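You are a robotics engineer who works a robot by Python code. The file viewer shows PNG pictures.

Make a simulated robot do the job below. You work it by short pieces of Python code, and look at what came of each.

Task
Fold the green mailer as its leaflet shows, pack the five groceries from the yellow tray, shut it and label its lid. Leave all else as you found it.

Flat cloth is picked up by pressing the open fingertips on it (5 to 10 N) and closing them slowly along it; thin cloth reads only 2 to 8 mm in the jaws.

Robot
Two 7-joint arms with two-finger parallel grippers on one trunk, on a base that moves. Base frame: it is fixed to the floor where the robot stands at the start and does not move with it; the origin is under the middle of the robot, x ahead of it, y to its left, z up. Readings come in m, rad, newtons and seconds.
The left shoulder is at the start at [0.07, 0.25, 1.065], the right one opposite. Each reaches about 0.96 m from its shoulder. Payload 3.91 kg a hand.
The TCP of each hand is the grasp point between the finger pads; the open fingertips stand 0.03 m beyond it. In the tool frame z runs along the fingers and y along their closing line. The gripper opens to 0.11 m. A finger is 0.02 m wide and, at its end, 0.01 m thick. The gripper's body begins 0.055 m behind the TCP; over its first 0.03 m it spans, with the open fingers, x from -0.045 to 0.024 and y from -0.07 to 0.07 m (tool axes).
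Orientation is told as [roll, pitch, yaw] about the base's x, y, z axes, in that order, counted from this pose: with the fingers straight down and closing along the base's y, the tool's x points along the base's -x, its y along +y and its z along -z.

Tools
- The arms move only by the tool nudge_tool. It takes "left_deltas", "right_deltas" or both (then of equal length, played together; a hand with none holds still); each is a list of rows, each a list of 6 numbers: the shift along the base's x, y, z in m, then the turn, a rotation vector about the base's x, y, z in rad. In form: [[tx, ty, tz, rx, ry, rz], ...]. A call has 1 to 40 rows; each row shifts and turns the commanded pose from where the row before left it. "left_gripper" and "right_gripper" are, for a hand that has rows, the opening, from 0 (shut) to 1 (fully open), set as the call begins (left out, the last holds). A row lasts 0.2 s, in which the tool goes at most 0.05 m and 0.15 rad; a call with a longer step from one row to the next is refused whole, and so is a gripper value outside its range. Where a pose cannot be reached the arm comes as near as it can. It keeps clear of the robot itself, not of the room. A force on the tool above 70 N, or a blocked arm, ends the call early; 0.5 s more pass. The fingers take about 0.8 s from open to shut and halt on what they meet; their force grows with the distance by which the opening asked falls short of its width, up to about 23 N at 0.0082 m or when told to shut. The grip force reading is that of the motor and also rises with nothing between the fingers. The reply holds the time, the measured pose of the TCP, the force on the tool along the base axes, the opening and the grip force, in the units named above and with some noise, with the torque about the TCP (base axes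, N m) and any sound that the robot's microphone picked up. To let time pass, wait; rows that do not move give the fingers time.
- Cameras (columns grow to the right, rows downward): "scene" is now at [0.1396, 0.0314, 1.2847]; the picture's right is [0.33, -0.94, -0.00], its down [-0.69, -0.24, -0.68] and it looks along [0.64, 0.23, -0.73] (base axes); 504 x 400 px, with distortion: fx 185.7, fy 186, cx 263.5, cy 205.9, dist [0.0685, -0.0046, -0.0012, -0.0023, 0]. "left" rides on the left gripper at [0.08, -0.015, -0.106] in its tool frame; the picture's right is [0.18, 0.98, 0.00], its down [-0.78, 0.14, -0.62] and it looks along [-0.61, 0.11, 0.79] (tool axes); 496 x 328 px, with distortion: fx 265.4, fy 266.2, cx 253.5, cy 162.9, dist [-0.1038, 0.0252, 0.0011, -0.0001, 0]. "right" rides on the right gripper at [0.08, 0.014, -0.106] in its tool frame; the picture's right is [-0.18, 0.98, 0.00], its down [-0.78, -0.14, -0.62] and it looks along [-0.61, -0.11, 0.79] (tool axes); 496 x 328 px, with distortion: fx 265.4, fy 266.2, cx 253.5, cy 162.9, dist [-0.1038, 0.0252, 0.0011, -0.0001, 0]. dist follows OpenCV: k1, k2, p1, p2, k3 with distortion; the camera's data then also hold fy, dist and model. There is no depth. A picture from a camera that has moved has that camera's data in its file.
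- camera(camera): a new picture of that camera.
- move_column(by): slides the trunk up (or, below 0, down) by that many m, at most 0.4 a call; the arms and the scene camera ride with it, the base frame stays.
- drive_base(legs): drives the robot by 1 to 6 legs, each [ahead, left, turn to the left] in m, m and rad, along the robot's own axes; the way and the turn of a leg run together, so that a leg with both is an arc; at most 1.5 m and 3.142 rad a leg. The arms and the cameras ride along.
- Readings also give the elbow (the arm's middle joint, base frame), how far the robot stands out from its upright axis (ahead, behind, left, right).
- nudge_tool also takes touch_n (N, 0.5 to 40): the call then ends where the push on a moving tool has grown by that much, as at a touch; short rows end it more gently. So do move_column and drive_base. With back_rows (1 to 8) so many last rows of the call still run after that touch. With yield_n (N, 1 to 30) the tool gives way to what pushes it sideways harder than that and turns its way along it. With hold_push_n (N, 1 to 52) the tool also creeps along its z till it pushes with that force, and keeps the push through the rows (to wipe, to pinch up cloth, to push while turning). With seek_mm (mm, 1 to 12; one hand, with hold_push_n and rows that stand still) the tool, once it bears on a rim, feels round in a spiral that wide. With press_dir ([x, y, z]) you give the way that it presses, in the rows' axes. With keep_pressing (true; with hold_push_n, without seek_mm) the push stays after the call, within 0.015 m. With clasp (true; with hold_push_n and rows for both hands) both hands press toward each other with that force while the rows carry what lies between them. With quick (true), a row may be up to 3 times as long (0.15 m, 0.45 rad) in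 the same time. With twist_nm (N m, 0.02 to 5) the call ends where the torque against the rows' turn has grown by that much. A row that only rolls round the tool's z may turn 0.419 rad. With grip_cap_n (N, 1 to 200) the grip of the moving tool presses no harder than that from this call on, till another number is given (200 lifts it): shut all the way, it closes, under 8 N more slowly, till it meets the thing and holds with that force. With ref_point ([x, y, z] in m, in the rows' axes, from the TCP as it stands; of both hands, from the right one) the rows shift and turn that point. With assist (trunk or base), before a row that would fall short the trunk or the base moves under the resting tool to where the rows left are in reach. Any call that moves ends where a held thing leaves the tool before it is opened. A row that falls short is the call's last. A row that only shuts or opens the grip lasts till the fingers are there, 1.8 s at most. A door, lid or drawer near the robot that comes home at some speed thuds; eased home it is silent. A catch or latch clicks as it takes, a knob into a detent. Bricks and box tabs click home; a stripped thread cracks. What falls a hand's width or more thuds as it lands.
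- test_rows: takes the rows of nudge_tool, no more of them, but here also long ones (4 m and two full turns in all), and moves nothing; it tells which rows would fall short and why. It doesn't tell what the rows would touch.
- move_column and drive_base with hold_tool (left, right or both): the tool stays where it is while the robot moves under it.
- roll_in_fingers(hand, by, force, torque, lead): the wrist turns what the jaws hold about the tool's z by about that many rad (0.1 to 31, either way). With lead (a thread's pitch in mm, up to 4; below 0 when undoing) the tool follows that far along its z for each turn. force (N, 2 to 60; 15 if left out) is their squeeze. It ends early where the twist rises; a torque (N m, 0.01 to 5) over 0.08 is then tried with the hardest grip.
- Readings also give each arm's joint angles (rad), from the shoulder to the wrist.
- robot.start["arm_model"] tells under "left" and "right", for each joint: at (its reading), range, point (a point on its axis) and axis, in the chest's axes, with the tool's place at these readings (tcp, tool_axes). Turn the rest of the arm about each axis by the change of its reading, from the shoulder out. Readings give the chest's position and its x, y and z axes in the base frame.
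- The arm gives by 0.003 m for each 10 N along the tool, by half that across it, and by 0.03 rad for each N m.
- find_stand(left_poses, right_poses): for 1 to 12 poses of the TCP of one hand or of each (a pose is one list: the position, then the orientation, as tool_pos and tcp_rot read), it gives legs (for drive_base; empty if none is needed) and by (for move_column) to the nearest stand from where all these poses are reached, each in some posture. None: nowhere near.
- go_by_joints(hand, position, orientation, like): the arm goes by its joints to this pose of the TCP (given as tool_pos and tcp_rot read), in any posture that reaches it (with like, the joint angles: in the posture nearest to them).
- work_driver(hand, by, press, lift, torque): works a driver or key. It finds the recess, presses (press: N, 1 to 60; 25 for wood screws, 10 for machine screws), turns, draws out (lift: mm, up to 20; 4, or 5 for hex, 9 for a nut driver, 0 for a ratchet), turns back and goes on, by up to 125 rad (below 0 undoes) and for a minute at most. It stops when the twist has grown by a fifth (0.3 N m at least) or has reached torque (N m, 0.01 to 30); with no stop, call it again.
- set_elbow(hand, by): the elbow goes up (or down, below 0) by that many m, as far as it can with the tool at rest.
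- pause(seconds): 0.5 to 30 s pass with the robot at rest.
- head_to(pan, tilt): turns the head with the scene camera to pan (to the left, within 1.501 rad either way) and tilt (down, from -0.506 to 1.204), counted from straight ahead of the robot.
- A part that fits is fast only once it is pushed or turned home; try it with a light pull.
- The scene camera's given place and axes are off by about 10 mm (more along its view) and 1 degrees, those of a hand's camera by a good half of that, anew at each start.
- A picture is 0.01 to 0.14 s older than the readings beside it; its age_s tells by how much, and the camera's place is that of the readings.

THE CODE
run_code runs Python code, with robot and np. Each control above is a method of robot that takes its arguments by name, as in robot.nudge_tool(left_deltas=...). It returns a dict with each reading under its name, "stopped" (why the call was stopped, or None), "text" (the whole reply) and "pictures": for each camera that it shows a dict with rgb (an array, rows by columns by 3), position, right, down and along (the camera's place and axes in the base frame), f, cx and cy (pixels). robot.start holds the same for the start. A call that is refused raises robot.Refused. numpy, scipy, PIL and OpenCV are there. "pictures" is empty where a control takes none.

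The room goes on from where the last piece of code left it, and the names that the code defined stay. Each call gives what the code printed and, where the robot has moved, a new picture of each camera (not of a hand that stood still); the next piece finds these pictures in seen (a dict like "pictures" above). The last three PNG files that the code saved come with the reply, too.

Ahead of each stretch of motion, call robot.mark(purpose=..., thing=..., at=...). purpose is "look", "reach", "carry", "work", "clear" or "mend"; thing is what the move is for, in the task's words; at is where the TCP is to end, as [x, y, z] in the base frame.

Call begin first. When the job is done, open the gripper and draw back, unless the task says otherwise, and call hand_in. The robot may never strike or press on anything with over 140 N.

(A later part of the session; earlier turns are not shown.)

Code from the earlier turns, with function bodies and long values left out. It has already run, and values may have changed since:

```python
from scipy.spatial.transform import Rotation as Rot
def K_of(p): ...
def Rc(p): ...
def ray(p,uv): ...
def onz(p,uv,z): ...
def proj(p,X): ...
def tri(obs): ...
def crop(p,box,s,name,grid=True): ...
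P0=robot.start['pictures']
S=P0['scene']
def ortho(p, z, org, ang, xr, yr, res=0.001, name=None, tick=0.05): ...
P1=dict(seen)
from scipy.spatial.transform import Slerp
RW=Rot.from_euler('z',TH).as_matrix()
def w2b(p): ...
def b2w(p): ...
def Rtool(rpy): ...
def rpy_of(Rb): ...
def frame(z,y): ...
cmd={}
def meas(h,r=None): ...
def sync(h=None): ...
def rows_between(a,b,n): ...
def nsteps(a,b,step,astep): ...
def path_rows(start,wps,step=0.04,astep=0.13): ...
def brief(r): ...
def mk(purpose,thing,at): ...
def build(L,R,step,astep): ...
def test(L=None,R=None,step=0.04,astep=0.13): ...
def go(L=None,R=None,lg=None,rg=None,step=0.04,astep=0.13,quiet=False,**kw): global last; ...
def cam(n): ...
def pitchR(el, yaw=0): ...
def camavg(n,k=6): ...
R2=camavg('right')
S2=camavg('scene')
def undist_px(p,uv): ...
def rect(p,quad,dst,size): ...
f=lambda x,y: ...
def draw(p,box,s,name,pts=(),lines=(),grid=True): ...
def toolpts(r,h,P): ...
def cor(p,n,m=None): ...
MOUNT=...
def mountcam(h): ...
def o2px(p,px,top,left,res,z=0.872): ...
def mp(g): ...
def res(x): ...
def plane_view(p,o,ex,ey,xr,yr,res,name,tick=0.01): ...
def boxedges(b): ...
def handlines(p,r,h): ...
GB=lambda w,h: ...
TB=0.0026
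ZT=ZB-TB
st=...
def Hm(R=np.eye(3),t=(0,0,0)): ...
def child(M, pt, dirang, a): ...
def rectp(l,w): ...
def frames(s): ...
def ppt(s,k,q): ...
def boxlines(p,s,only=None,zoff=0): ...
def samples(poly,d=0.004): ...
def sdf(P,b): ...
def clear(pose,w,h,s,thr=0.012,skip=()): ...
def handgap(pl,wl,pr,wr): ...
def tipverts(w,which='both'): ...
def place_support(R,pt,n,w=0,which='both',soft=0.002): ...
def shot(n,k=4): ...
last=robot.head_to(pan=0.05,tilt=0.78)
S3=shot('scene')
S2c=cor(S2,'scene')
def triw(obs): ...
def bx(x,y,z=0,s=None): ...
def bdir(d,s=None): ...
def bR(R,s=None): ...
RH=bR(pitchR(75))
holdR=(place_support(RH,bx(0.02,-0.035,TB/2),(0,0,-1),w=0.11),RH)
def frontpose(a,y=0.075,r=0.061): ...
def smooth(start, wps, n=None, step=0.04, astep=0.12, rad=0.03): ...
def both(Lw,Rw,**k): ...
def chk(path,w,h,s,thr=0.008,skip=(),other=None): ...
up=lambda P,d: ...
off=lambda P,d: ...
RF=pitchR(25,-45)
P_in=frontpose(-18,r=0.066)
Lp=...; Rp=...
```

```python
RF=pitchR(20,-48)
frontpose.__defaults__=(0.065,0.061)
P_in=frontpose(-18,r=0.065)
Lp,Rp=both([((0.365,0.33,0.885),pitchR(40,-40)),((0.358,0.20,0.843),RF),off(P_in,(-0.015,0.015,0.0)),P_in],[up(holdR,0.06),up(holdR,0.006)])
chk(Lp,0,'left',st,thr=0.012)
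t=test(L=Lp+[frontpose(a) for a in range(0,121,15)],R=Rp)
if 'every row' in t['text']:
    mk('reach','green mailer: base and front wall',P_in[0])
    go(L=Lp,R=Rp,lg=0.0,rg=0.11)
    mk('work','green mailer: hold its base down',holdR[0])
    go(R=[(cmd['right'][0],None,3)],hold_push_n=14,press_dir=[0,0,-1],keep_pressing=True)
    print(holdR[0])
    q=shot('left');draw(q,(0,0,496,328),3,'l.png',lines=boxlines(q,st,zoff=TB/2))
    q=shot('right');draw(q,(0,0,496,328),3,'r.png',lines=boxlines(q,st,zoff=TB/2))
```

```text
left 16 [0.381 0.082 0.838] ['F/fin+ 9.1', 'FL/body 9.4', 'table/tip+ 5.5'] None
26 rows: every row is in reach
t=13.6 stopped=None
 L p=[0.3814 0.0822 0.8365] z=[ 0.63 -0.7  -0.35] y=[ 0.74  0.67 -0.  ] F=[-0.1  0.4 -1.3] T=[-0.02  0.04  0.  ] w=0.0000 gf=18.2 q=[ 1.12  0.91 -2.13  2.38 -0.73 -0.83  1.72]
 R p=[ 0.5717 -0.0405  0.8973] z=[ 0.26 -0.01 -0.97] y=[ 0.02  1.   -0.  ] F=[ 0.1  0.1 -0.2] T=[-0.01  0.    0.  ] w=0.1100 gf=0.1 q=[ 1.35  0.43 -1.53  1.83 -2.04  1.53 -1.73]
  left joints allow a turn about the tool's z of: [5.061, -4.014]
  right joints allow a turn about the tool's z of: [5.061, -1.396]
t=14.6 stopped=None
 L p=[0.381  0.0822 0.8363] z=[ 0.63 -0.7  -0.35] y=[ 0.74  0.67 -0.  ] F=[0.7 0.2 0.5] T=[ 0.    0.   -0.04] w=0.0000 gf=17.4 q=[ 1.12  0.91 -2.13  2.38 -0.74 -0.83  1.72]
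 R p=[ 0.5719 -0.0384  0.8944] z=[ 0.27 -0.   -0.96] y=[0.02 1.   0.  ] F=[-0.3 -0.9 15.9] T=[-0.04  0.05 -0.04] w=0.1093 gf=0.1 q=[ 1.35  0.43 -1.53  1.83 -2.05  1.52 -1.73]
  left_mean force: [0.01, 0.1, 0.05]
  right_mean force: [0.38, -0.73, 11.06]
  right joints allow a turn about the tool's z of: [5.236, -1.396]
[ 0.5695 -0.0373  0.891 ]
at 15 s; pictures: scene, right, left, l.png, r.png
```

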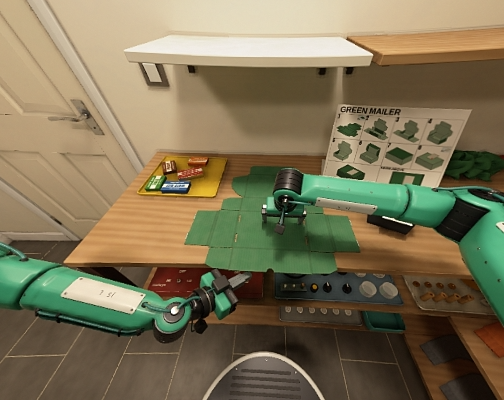

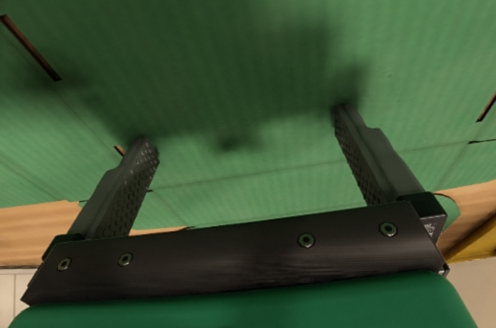

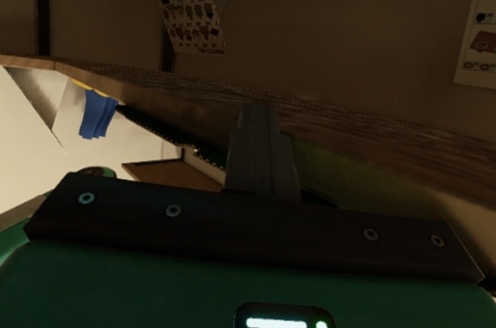

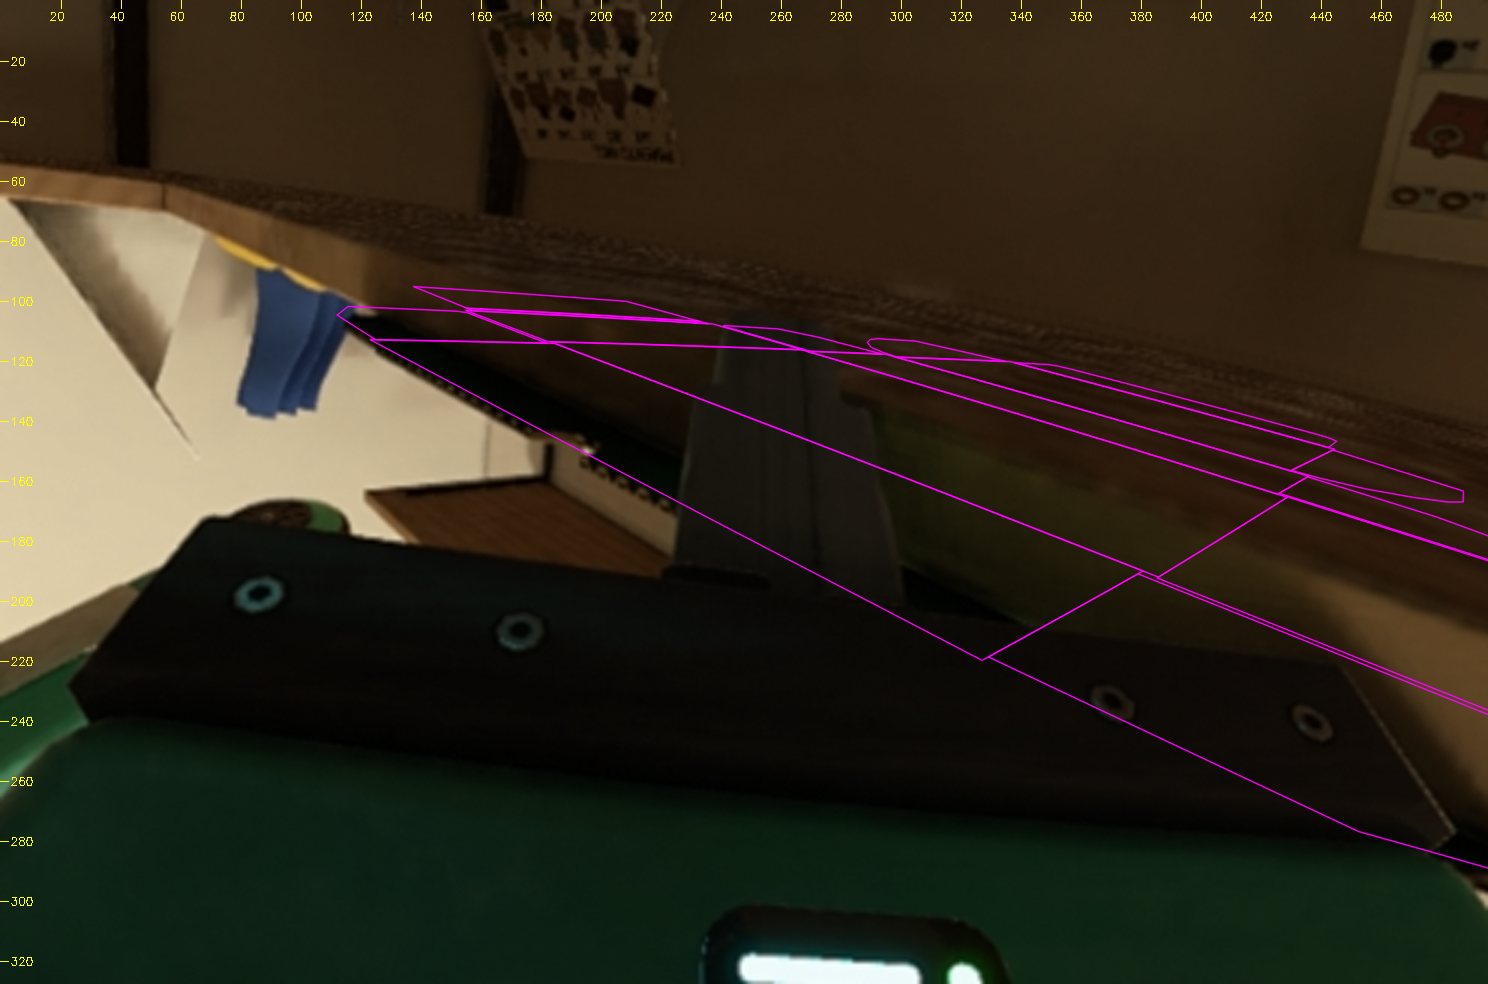

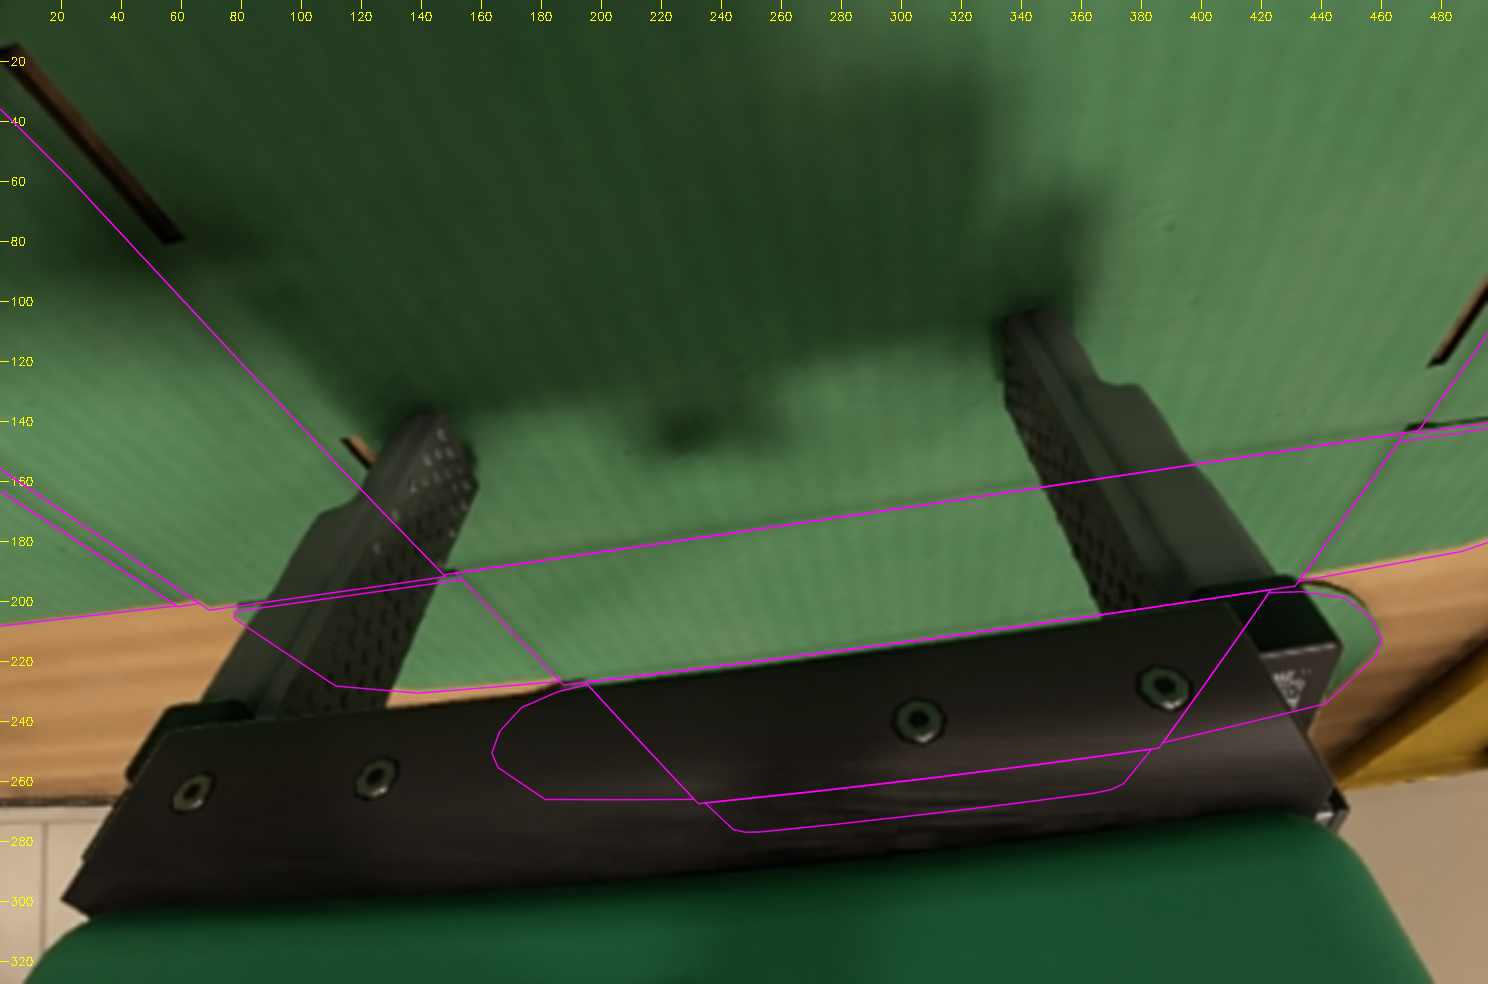

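```python
r=robot.camera(camera='right');print([k for k in r.keys()])
def avgread(k=10):
    rs=[robot.camera(camera='right') for _ in range(k)]
    if 'right_tool_pos' not in rs[0]: return None
    o=dict(rs[-1])
    for h in('left','right'):
        for key in('_tool_pos','_ft_force','_torque'): o[h+key]=np.mean([r[h+key] for r in rs],0)
        o[h+'_tcp_rot']=Rot.from_euler('xyz',[r[h+'_tcp_rot'] for r in rs]).mean().as_euler('xyz')
        o[h+'_sd']=np.std([r[h+'_tool_pos'] for r in rs],0)
    return o
a=avgread()
if a: brief(a);print(a['left_sd'],a['right_sd'])
ps=[cam('right') for _ in range(8)];print(np.array([b2w(p['position']) for p in ps]))
print(cmd['left'][0],cmd['right'][0])
```

```text
['stopped', 'text', 'taken', 'pictures']
[[ 0.4656 -0.023   0.9739]
 [ 0.4656 -0.023   0.9739]
 [ 0.4656 -0.023   0.9739]
 [ 0.4656 -0.023   0.9739]
 [ 0.4656 -0.023   0.9739]
 [ 0.4656 -0.023   0.9739]
 [ 0.4656 -0.023   0.9739]
 [ 0.4656 -0.023   0.9739]]
[0.3808 0.0819 0.8376] [ 0.5719 -0.0384  0.8944]
at 15 s; pictures: none, as the robot has not moved
```

```python
def campose(h,p=None):
    p=p or cam(h)
    U,_,Vt=np.linalg.svd(Rc(p)@MOUNT[h][1].T);Rt=U@Vt
    return b2w(np.array(p['position'])-Rt@MOUNT[h][0]),RW.T@Rt
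for h in('left','right'):
    P=campose(h);print(h,P[0],meas(h)[0],P[1][:,2],meas(h)[1][:,2])
    print((tipverts(last[h+'_gripper_width'])@P[1].T+P[0])[:,2].min())
print(campose('left',P0['left'])[0],b2w(robot.start['left_tool_pos']),campose('right',P0['right'])[0],b2w(robot.start['right_tool_pos']))
print(campose('left',P1['left'])[0],campose('right',P1['right'])[0],campose('right',R2)[0])
```

```text
left [0.3828 0.0826 0.8377] [0.381  0.0822 0.8363] [ 0.6272 -0.6982 -0.3452] [ 0.6257 -0.6984 -0.3474]
0.8179143600270633
right [ 0.5706 -0.0392  0.893 ] [ 0.5719 -0.0384  0.8944] [ 0.2655 -0.0059 -0.9641] [ 0.2667 -0.0033 -0.9638]
0.8612959831303447
[0.5847 0.2534 1.0163] [0.5823 0.253  1.0167] [ 0.3761 -0.1932  1.0425] [ 0.3766 -0.1937  1.0419]
[0.4914 0.4059 1.0162] [ 0.4159 -0.0804  1.0412] [ 0.5992 -0.3812  1.0888]
at 15 s; pictures: none, as the robot has not moved
```

```python
ZB=0.8615;ZT=ZB-TB;ZH=ZB-TB/2;st['z']=ZH
path=[frontpose(a)+(1,) for a in [-8,2,14,28,42,56,70,84,96,106,112]]
mk('work','green mailer: fold the front wall up',path[-1][0])
r=go(L=path+[(path[-1][0],None,3)])
st['F']=112
q=shot('scene');draw(q,(170,150,370,300),7,'s.png',lines=boxlines(q,st,only=['F','FL','FR','base']))
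q=shot('left');draw(q,(0,0,496,328),3,'l.png',lines=boxlines(q,st,only=['F','FL','FR','base']))
```

```text
t=17.4 stopped=None
 L p=[0.4654 0.0765 0.9367] z=[ 0.62 -0.7  -0.35] y=[ 0.74  0.67 -0.  ] F=[-4.4  1.4 -2.2] T=[ 0.05  0.13 -0.05] w=0.0000 gf=17.4 q=[ 1.48  0.92 -2.06  2.39 -0.3  -0.69  1.66]
 R p=[ 0.572  -0.0396  0.8943] z=[ 0.27 -0.01 -0.96] y=[0.02 1.   0.  ] F=[ 3.   0.2 15.1] T=[-0.06 -0.09 -0.28] w=0.1095 gf=0.1 q=[ 1.35  0.43 -1.53  1.83 -2.05  1.52 -1.72]
  left_mean force: [-4.37, -0.27, -2.05]
  right_mean force: [2.27, 0.78, 13.92]
  left joints allow a turn about the tool's z of: [5.236, -3.665]
at 17 s; pictures: scene, left, s.png, l.png
```

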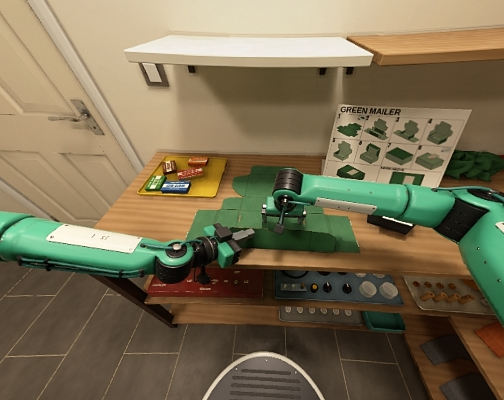

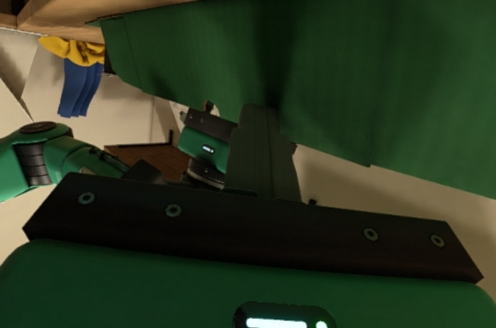

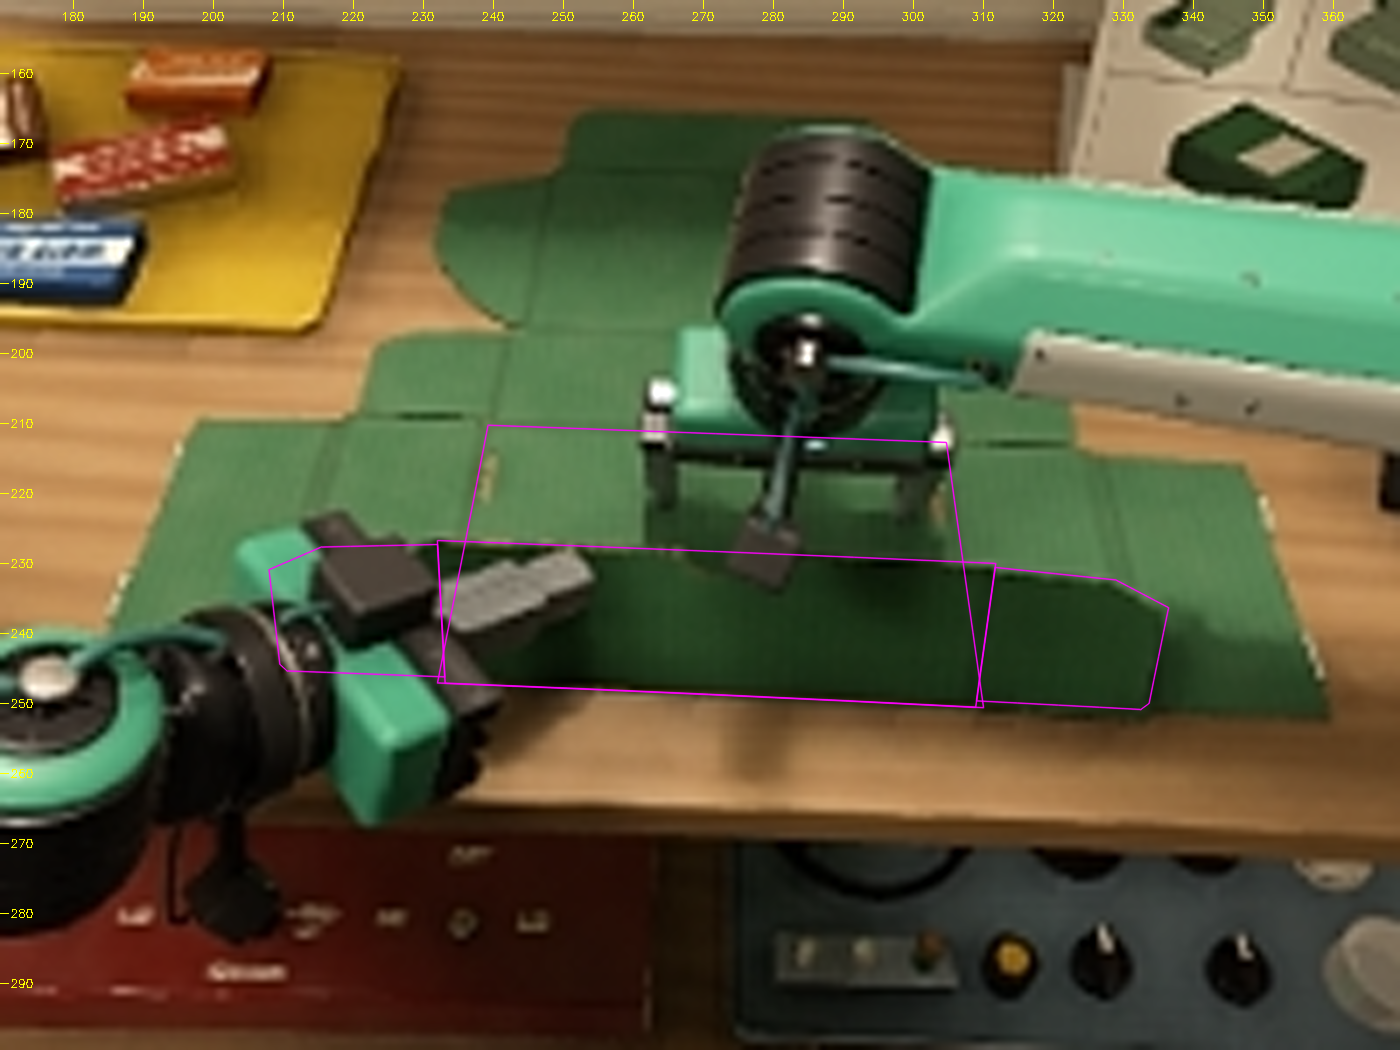

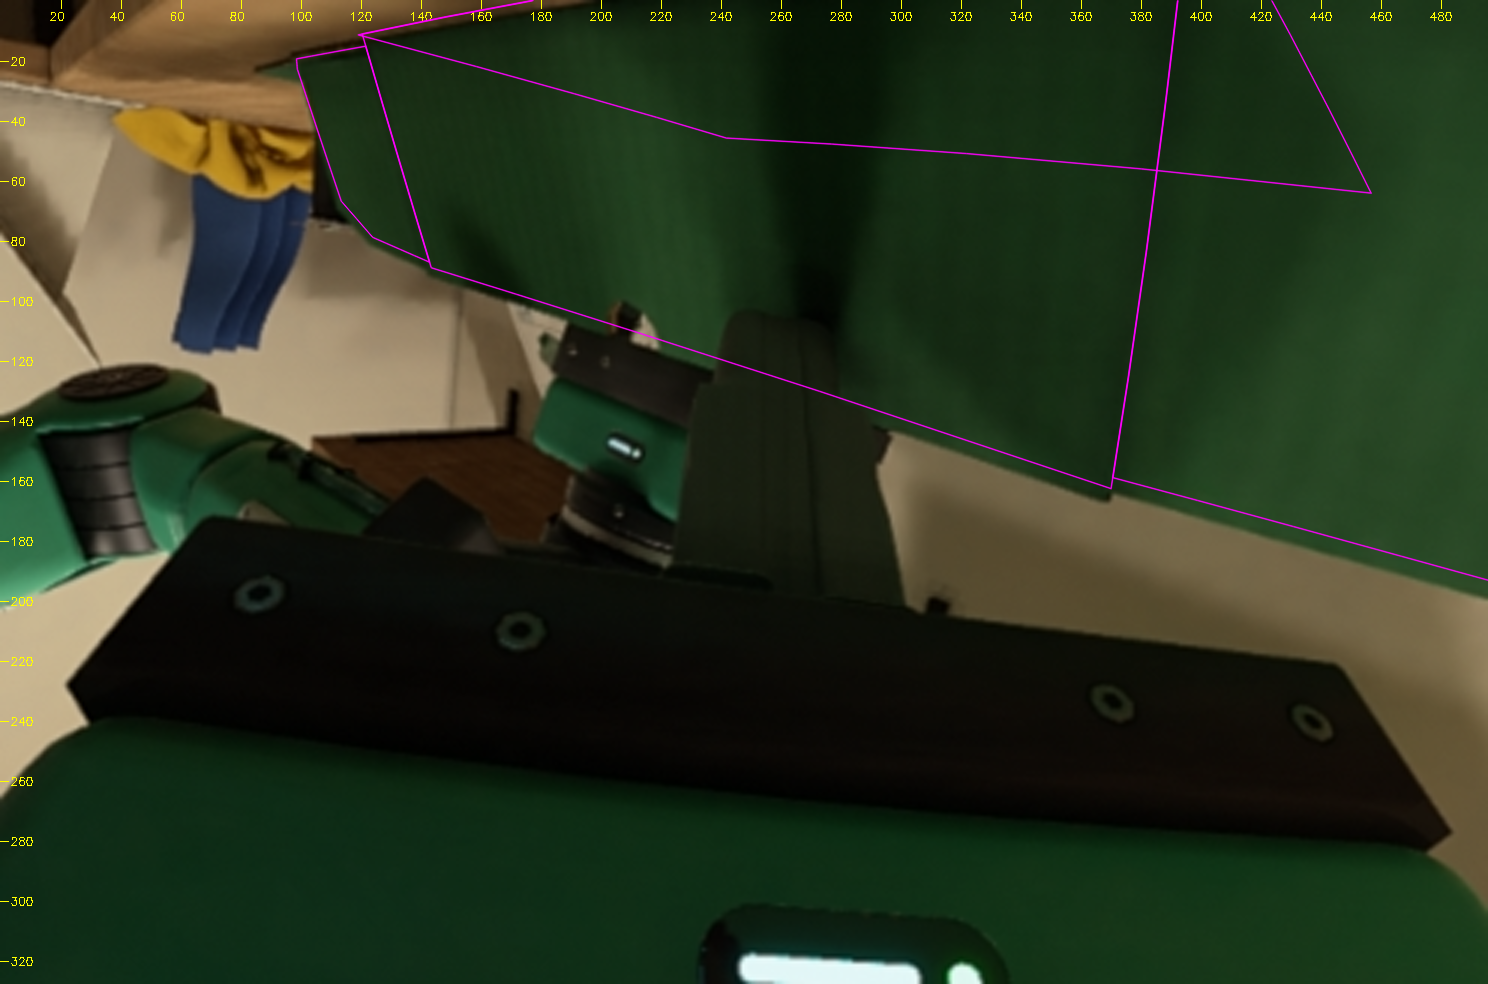

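```python
path=[frontpose(a)+(1,) for a in [100,88,76]]
mk('clear','green mailer: front wall',path[-1][0])
r=go(L=path+[(path[-1][0],None,3)])
def multi(q,box,s_,name,key,vals,only,base=None):
    cols=[(255,0,255),(0,255,255),(255,255,0),(255,80,80),(255,255,255)];ls=[]
    for v,c in zip(vals,cols):
        s=dict(base or st);s[key]=v;ls+=[(l,c) for l in boxlines(q,s,only=only)]
    draw(q,box,s_,name,lines=ls)
q=shot('scene');multi(q,(190,200,350,280),9,'s.png','F',[76,90],['F','FL','FR'])
q=shot('left');multi(q,(0,0,496,328),3,'l.png','F',[76,90],['F','FL','FR'])
```

```text
t=19.3 stopped=None
 L p=[0.424  0.0795 0.9192] z=[ 0.63 -0.7  -0.34] y=[ 0.75  0.67 -0.  ] F=[-1.1  2.  -0.3] T=[ 0.02  0.04 -0.02] w=0.0000 gf=18.0 q=[ 1.37  0.94 -2.08  2.46 -0.42 -0.77  1.64]
 R p=[ 0.572  -0.0396  0.8943] z=[ 0.27 -0.01 -0.96] y=[0.02 1.   0.  ] F=[ 1.3  0.6 15.1] T=[-0.02 -0.05 -0.23] w=0.1095 gf=0.1 q=[ 1.35  0.43 -1.53  1.83 -2.05  1.52 -1.72]
  left_mean force: [-1.31, 0.13, 0.06]
  right_mean force: [2.33, 0.49, 14.45]
  left joints allow a turn about the tool's z of: [5.061, -3.665]
at 19 s; pictures: scene, left, s.png, l.png
```

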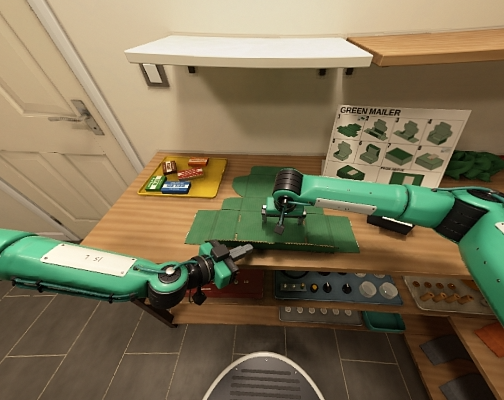

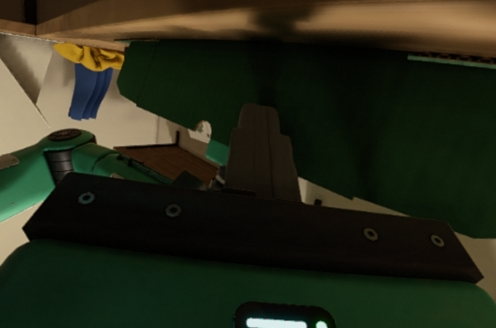

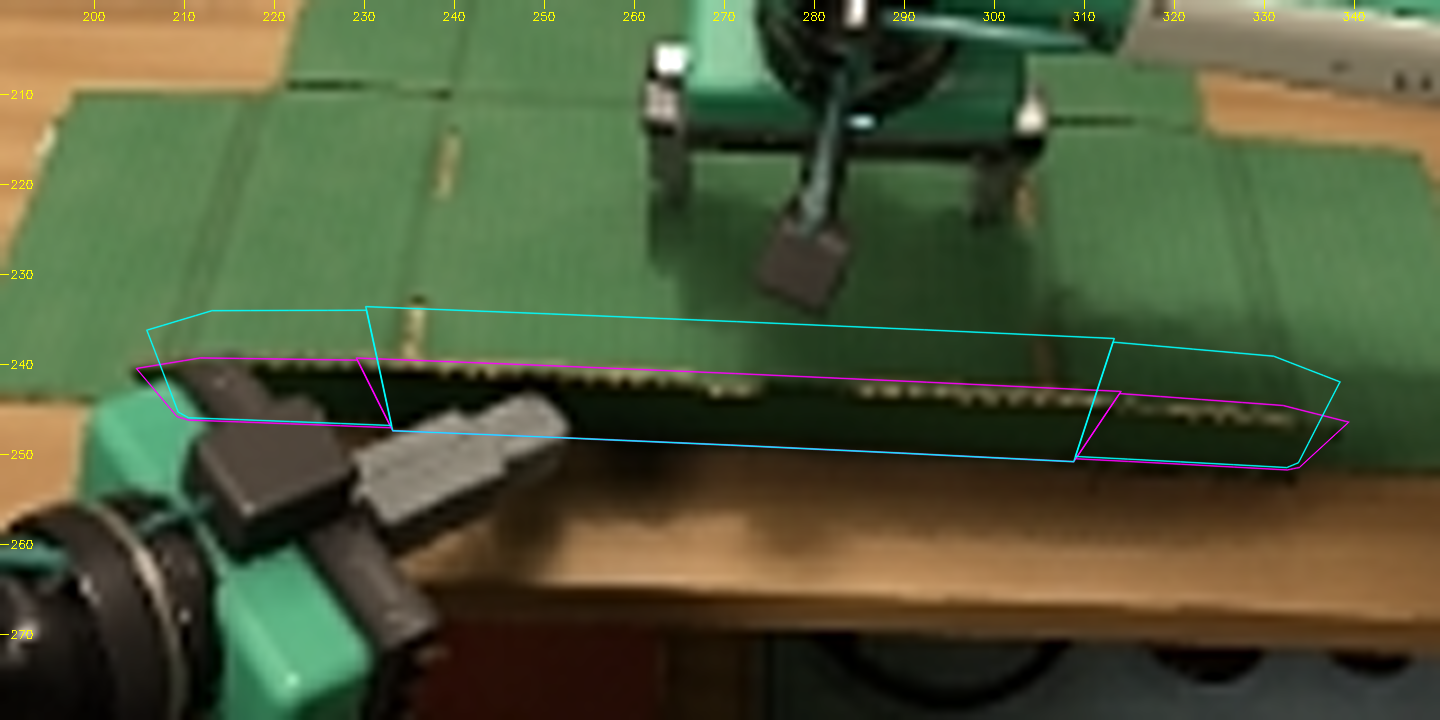

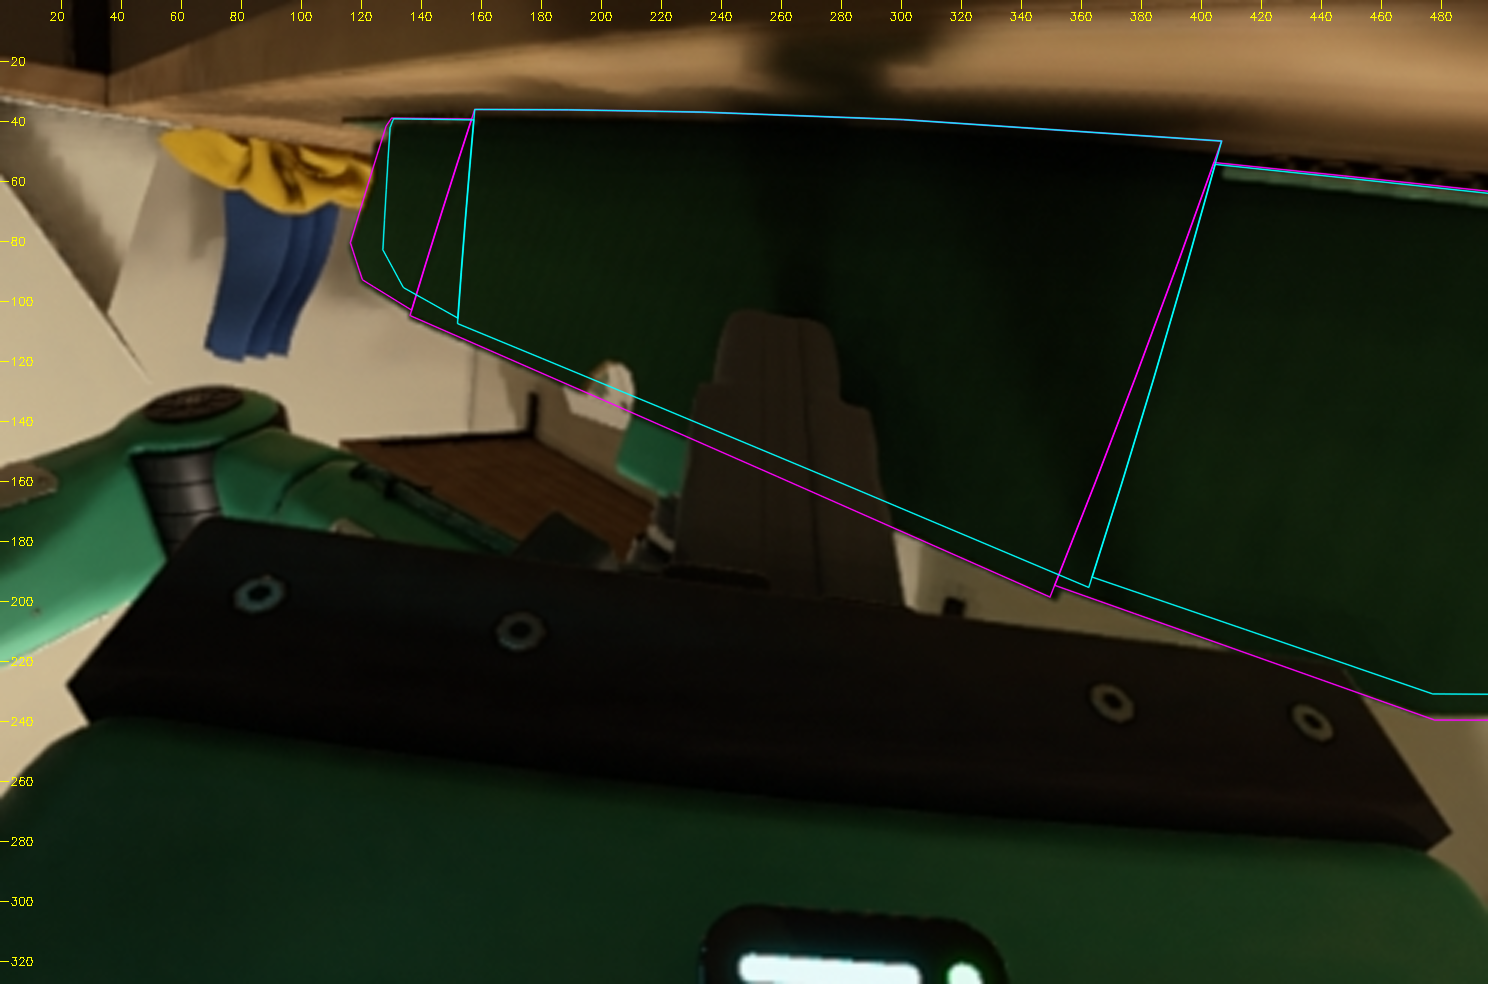

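```python
st['F']=76
holdR=meas('right')
def frontpose2(a,y=0.08,r=0.06):
    k=np.clip((a-76)/60,0,1);R=pitchR(20+28*k,-48-17*k)
    s=dict(st);s['F']=a;n=frames(s)['F'][0][:3,2]
    return (place_support(R,ppt(s,'F',(r,-(0.065+(y-0.065)*k),-TB/2)),n,soft=0.003),R,1)
for a in [76,88,100,112,124,134,142,150]:
    s=dict(st);s['F']=a;P=frontpose2(a)
    print(a,P[0].round(4),clear(P,0,'left',s),handgap(P,0,holdR,0.11),clear(holdR,0.11,'right',s,skip=['base']))
test(L=[frontpose2(a) for a in [88,100,112,124,134,142]]);
```

```text
76 [0.4263 0.0825 0.9194] ['F/tip+ 0.7'] (0.069, 'tip-', 'cam') ['table/tip- 3.8']
88 [0.44   0.086  0.9261] ['F/tip+ 0.4'] (0.07, 'tip-', 'cam') ['table/tip- 3.8']
100 [0.4549 0.0883 0.9314] ['F/tip+ 0.4'] (0.072, 'tip-', 'cam') ['table/tip- 3.8']
112 [0.4713 0.089  0.9348] ['F/tip+ -0.4'] (0.065, 'tip+', 'kn+') ['table/tip- 3.8']
124 [0.4854 0.0889 0.9353] ['F/tip+ 0.3'] (0.056, 'tip+', 'kn+') ['table/tip- 3.8']
134 [0.4965 0.089  0.9323] ['F/tip+ 0.5'] (0.05, 'tip+', 'kn+') ['table/tip- 3.8']
142 [0.5037 0.0885 0.9276] ['F/tip+ 0.8'] (0.048, 'tip+', 'kn+') ['table/tip- 3.8']
150 [0.5099 0.0882 0.9214] ['F/tip+ 0.8'] (0.047, 'tip+', 'fin+') ['table/tip- 3.8']
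6 rows: every row is in reach
at 19 s; pictures: scene
```

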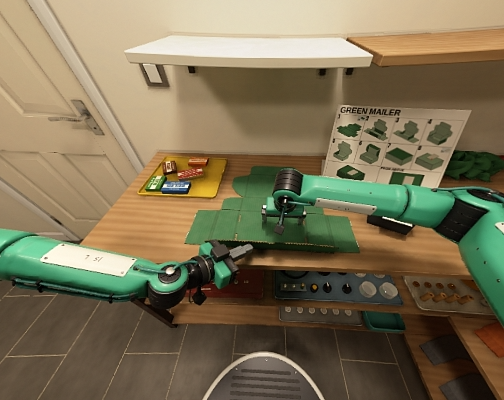

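```python
path=[frontpose2(a) for a in [88,100,112,124,134,142]]
mk('work','green mailer: crease the front wall past upright',path[-1][0])
r=go(L=path+[(path[-1][0],None,3)])
q=shot('scene',2);multi(q,(190,200,350,280),9,'s0.png','F',[142],['F','FL','FR'])
path=[frontpose2(a) for a in [128,114,100,86,74]]
mk('clear','green mailer: front wall',path[-1][0])
r=go(L=path+[(path[-1][0],None,3)])
q=shot('scene');multi(q,(190,200,350,280),9,'s.png','F',[74,90],['F','FL','FR'])
q=shot('left');multi(q,(0,0,496,328),3,'l.png','F',[74,90],['F','FL','FR'])
```

```text
t=21.4 stopped=None
 L p=[0.4999 0.0845 0.9288] z=[ 0.27 -0.61 -0.75] y=[ 0.91  0.41 -0.01] F=[-6.9 -1.   0. ] T=[-0.02  0.19 -0.05] w=0.0000 gf=17.8 q=[ 2.15  0.55 -2.57  2.19  0.42 -0.14  1.4 ]
 R p=[ 0.5722 -0.0398  0.8943] z=[ 0.27 -0.01 -0.96] y=[0.02 1.   0.  ] F=[ 3.4  1.1 13.8] T=[-0.08 -0.08 -0.32] w=0.1095 gf=0.1 q=[ 1.35  0.43 -1.53  1.83 -2.05  1.53 -1.72]
  left_mean force: [-6.31, -1.74, 1.43]
  right_mean force: [3.33, 1.56, 13.67]
  left joints allow a turn about the tool's z of: [4.363, -2.618]
t=23.1 stopped=None
 L p=[0.4231 0.0822 0.9195] z=[ 0.62 -0.7  -0.35] y=[0.75 0.66 0.  ] F=[-0.8 -0.2  0.5] T=[ 0.03 -0.02 -0.02] w=0.0000 gf=17.8 q=[ 1.33  0.96 -2.02  2.47 -0.38 -0.75  1.59]
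 R p=[ 0.5722 -0.0398  0.8943] z=[ 0.27 -0.   -0.96] y=[0.02 1.   0.  ] F=[ 3.  -0.7 14. ] T=[-0.04 -0.06 -0.21] w=0.1095 gf=0.0 q=[ 1.35  0.43 -1.53  1.83 -2.05  1.53 -1.72]
  left_mean force: [-0.54, -0.41, 0.17]
  right_mean force: [2.43, 0.57, 14.16]
  left joints allow a turn about the tool's z of: [5.061, -3.665]
at 23 s; pictures: scene, s0.png, s.png, l.png
```

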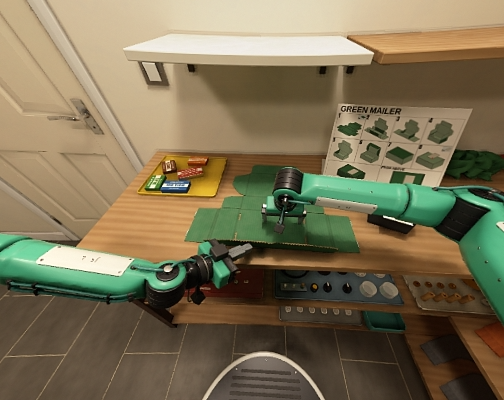

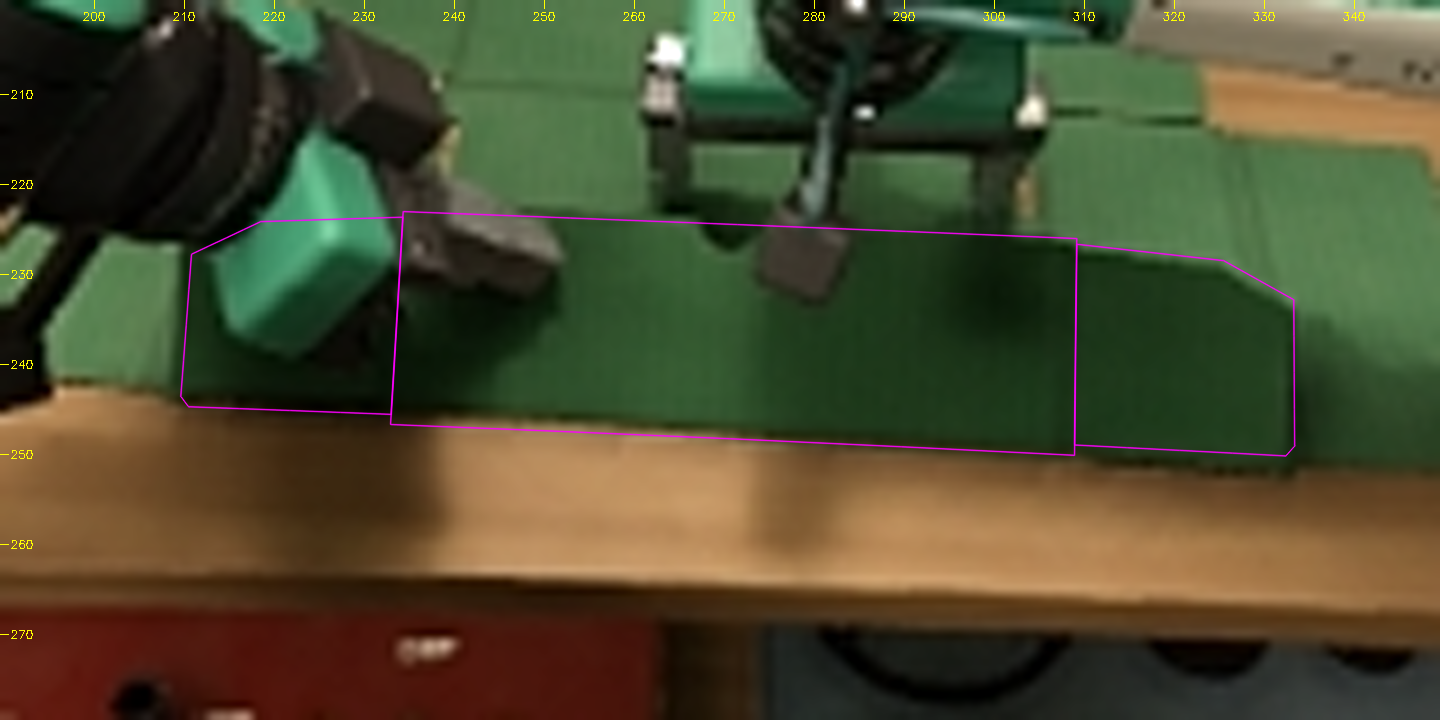

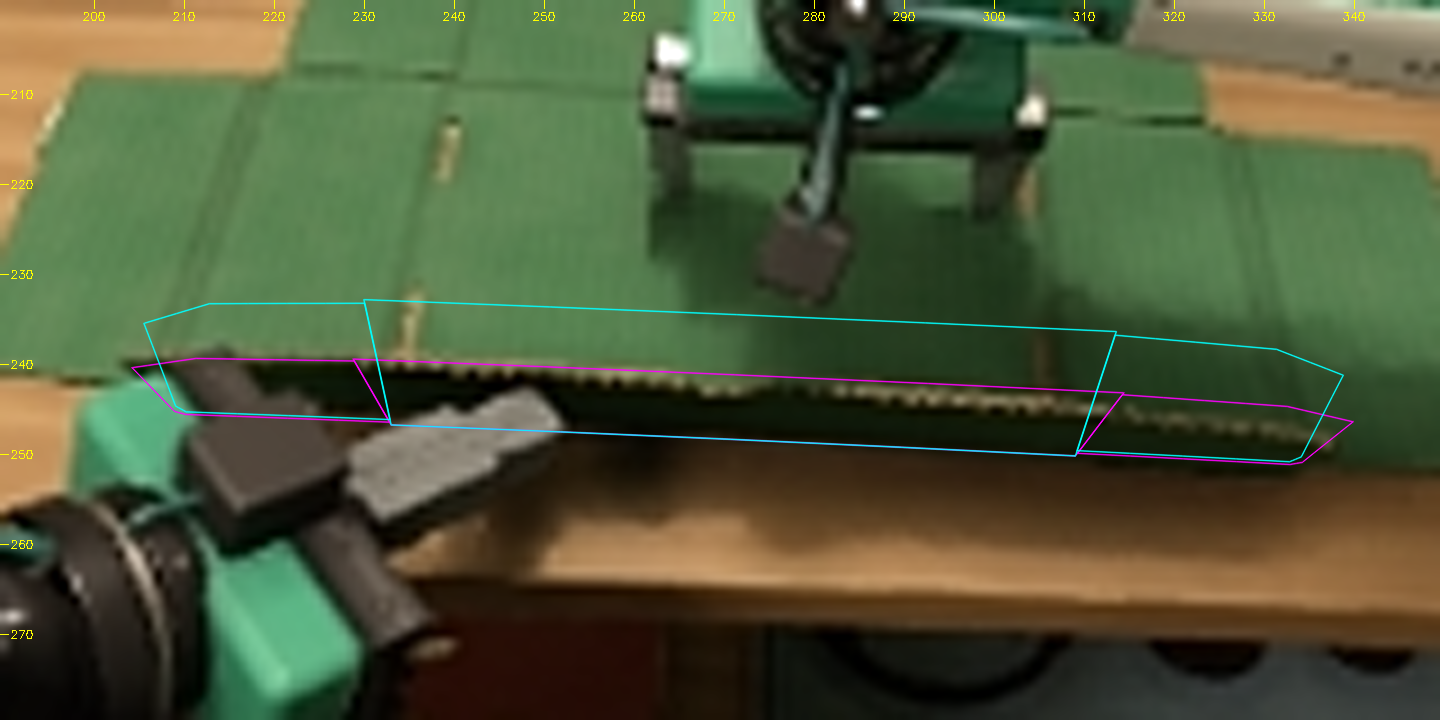

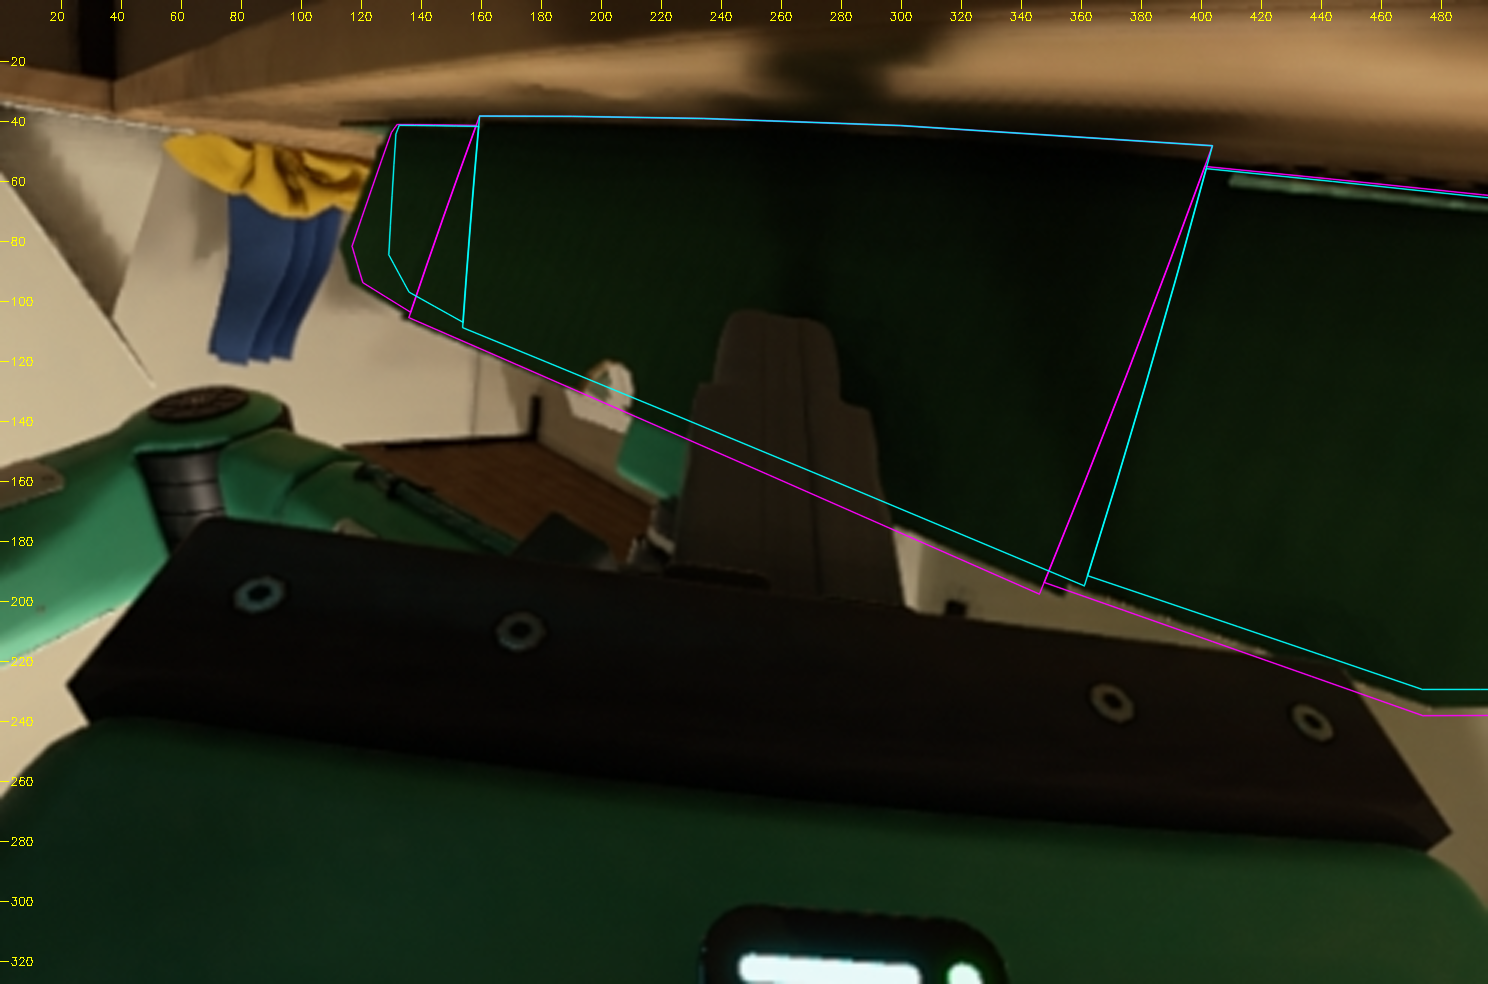

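```python
for i in range(2):
    last=robot.pause(seconds=1.5);brief(last)
```

```text
t=24.6 stopped=None
 L p=[0.4232 0.0822 0.9193] z=[ 0.62 -0.7  -0.35] y=[ 0.75  0.66 -0.  ] F=[-1.1  0.   0.5] T=[0.03 0.   0.  ] w=0.0000 gf=18.0 q=[ 1.33  0.96 -2.02  2.47 -0.38 -0.75  1.59]
 R p=[ 0.5722 -0.0398  0.8943] z=[ 0.27 -0.   -0.96] y=[0.02 1.   0.  ] F=[ 2.9 -0.4 14.5] T=[-0.05 -0.04 -0.22] w=0.1095 gf=0.1 q=[ 1.35  0.43 -1.53  1.83 -2.05  1.53 -1.72]
  left_mean force: [-0.39, -0.12, 0.31]
  right_mean force: [2.48, 0.55, 13.97]
t=26.1 stopped=None
 L p=[0.4232 0.0822 0.9193] z=[ 0.62 -0.7  -0.35] y=[ 0.75  0.66 -0.  ] F=[-0.1  0.2  0.2] T=[-0.01  0.01 -0.03] w=0.0000 gf=18.3 q=[ 1.33  0.96 -2.02  2.47 -0.38 -0.75  1.59]
 R p=[ 0.5722 -0.0398  0.8943] z=[ 0.27 -0.   -0.96] y=[0.02 1.   0.  ] F=[ 1.9 -0.3 14.4] T=[-0.02 -0.09 -0.2 ] w=0.1095 gf=0.0 q=[ 1.35  0.43 -1.53  1.83 -2.05  1.53 -1.72]
  left_mean force: [-0.49, 0.16, -0.03]
  right_mean force: [2.32, 0.54, 13.86]
at 26 s; pictures: scene
```

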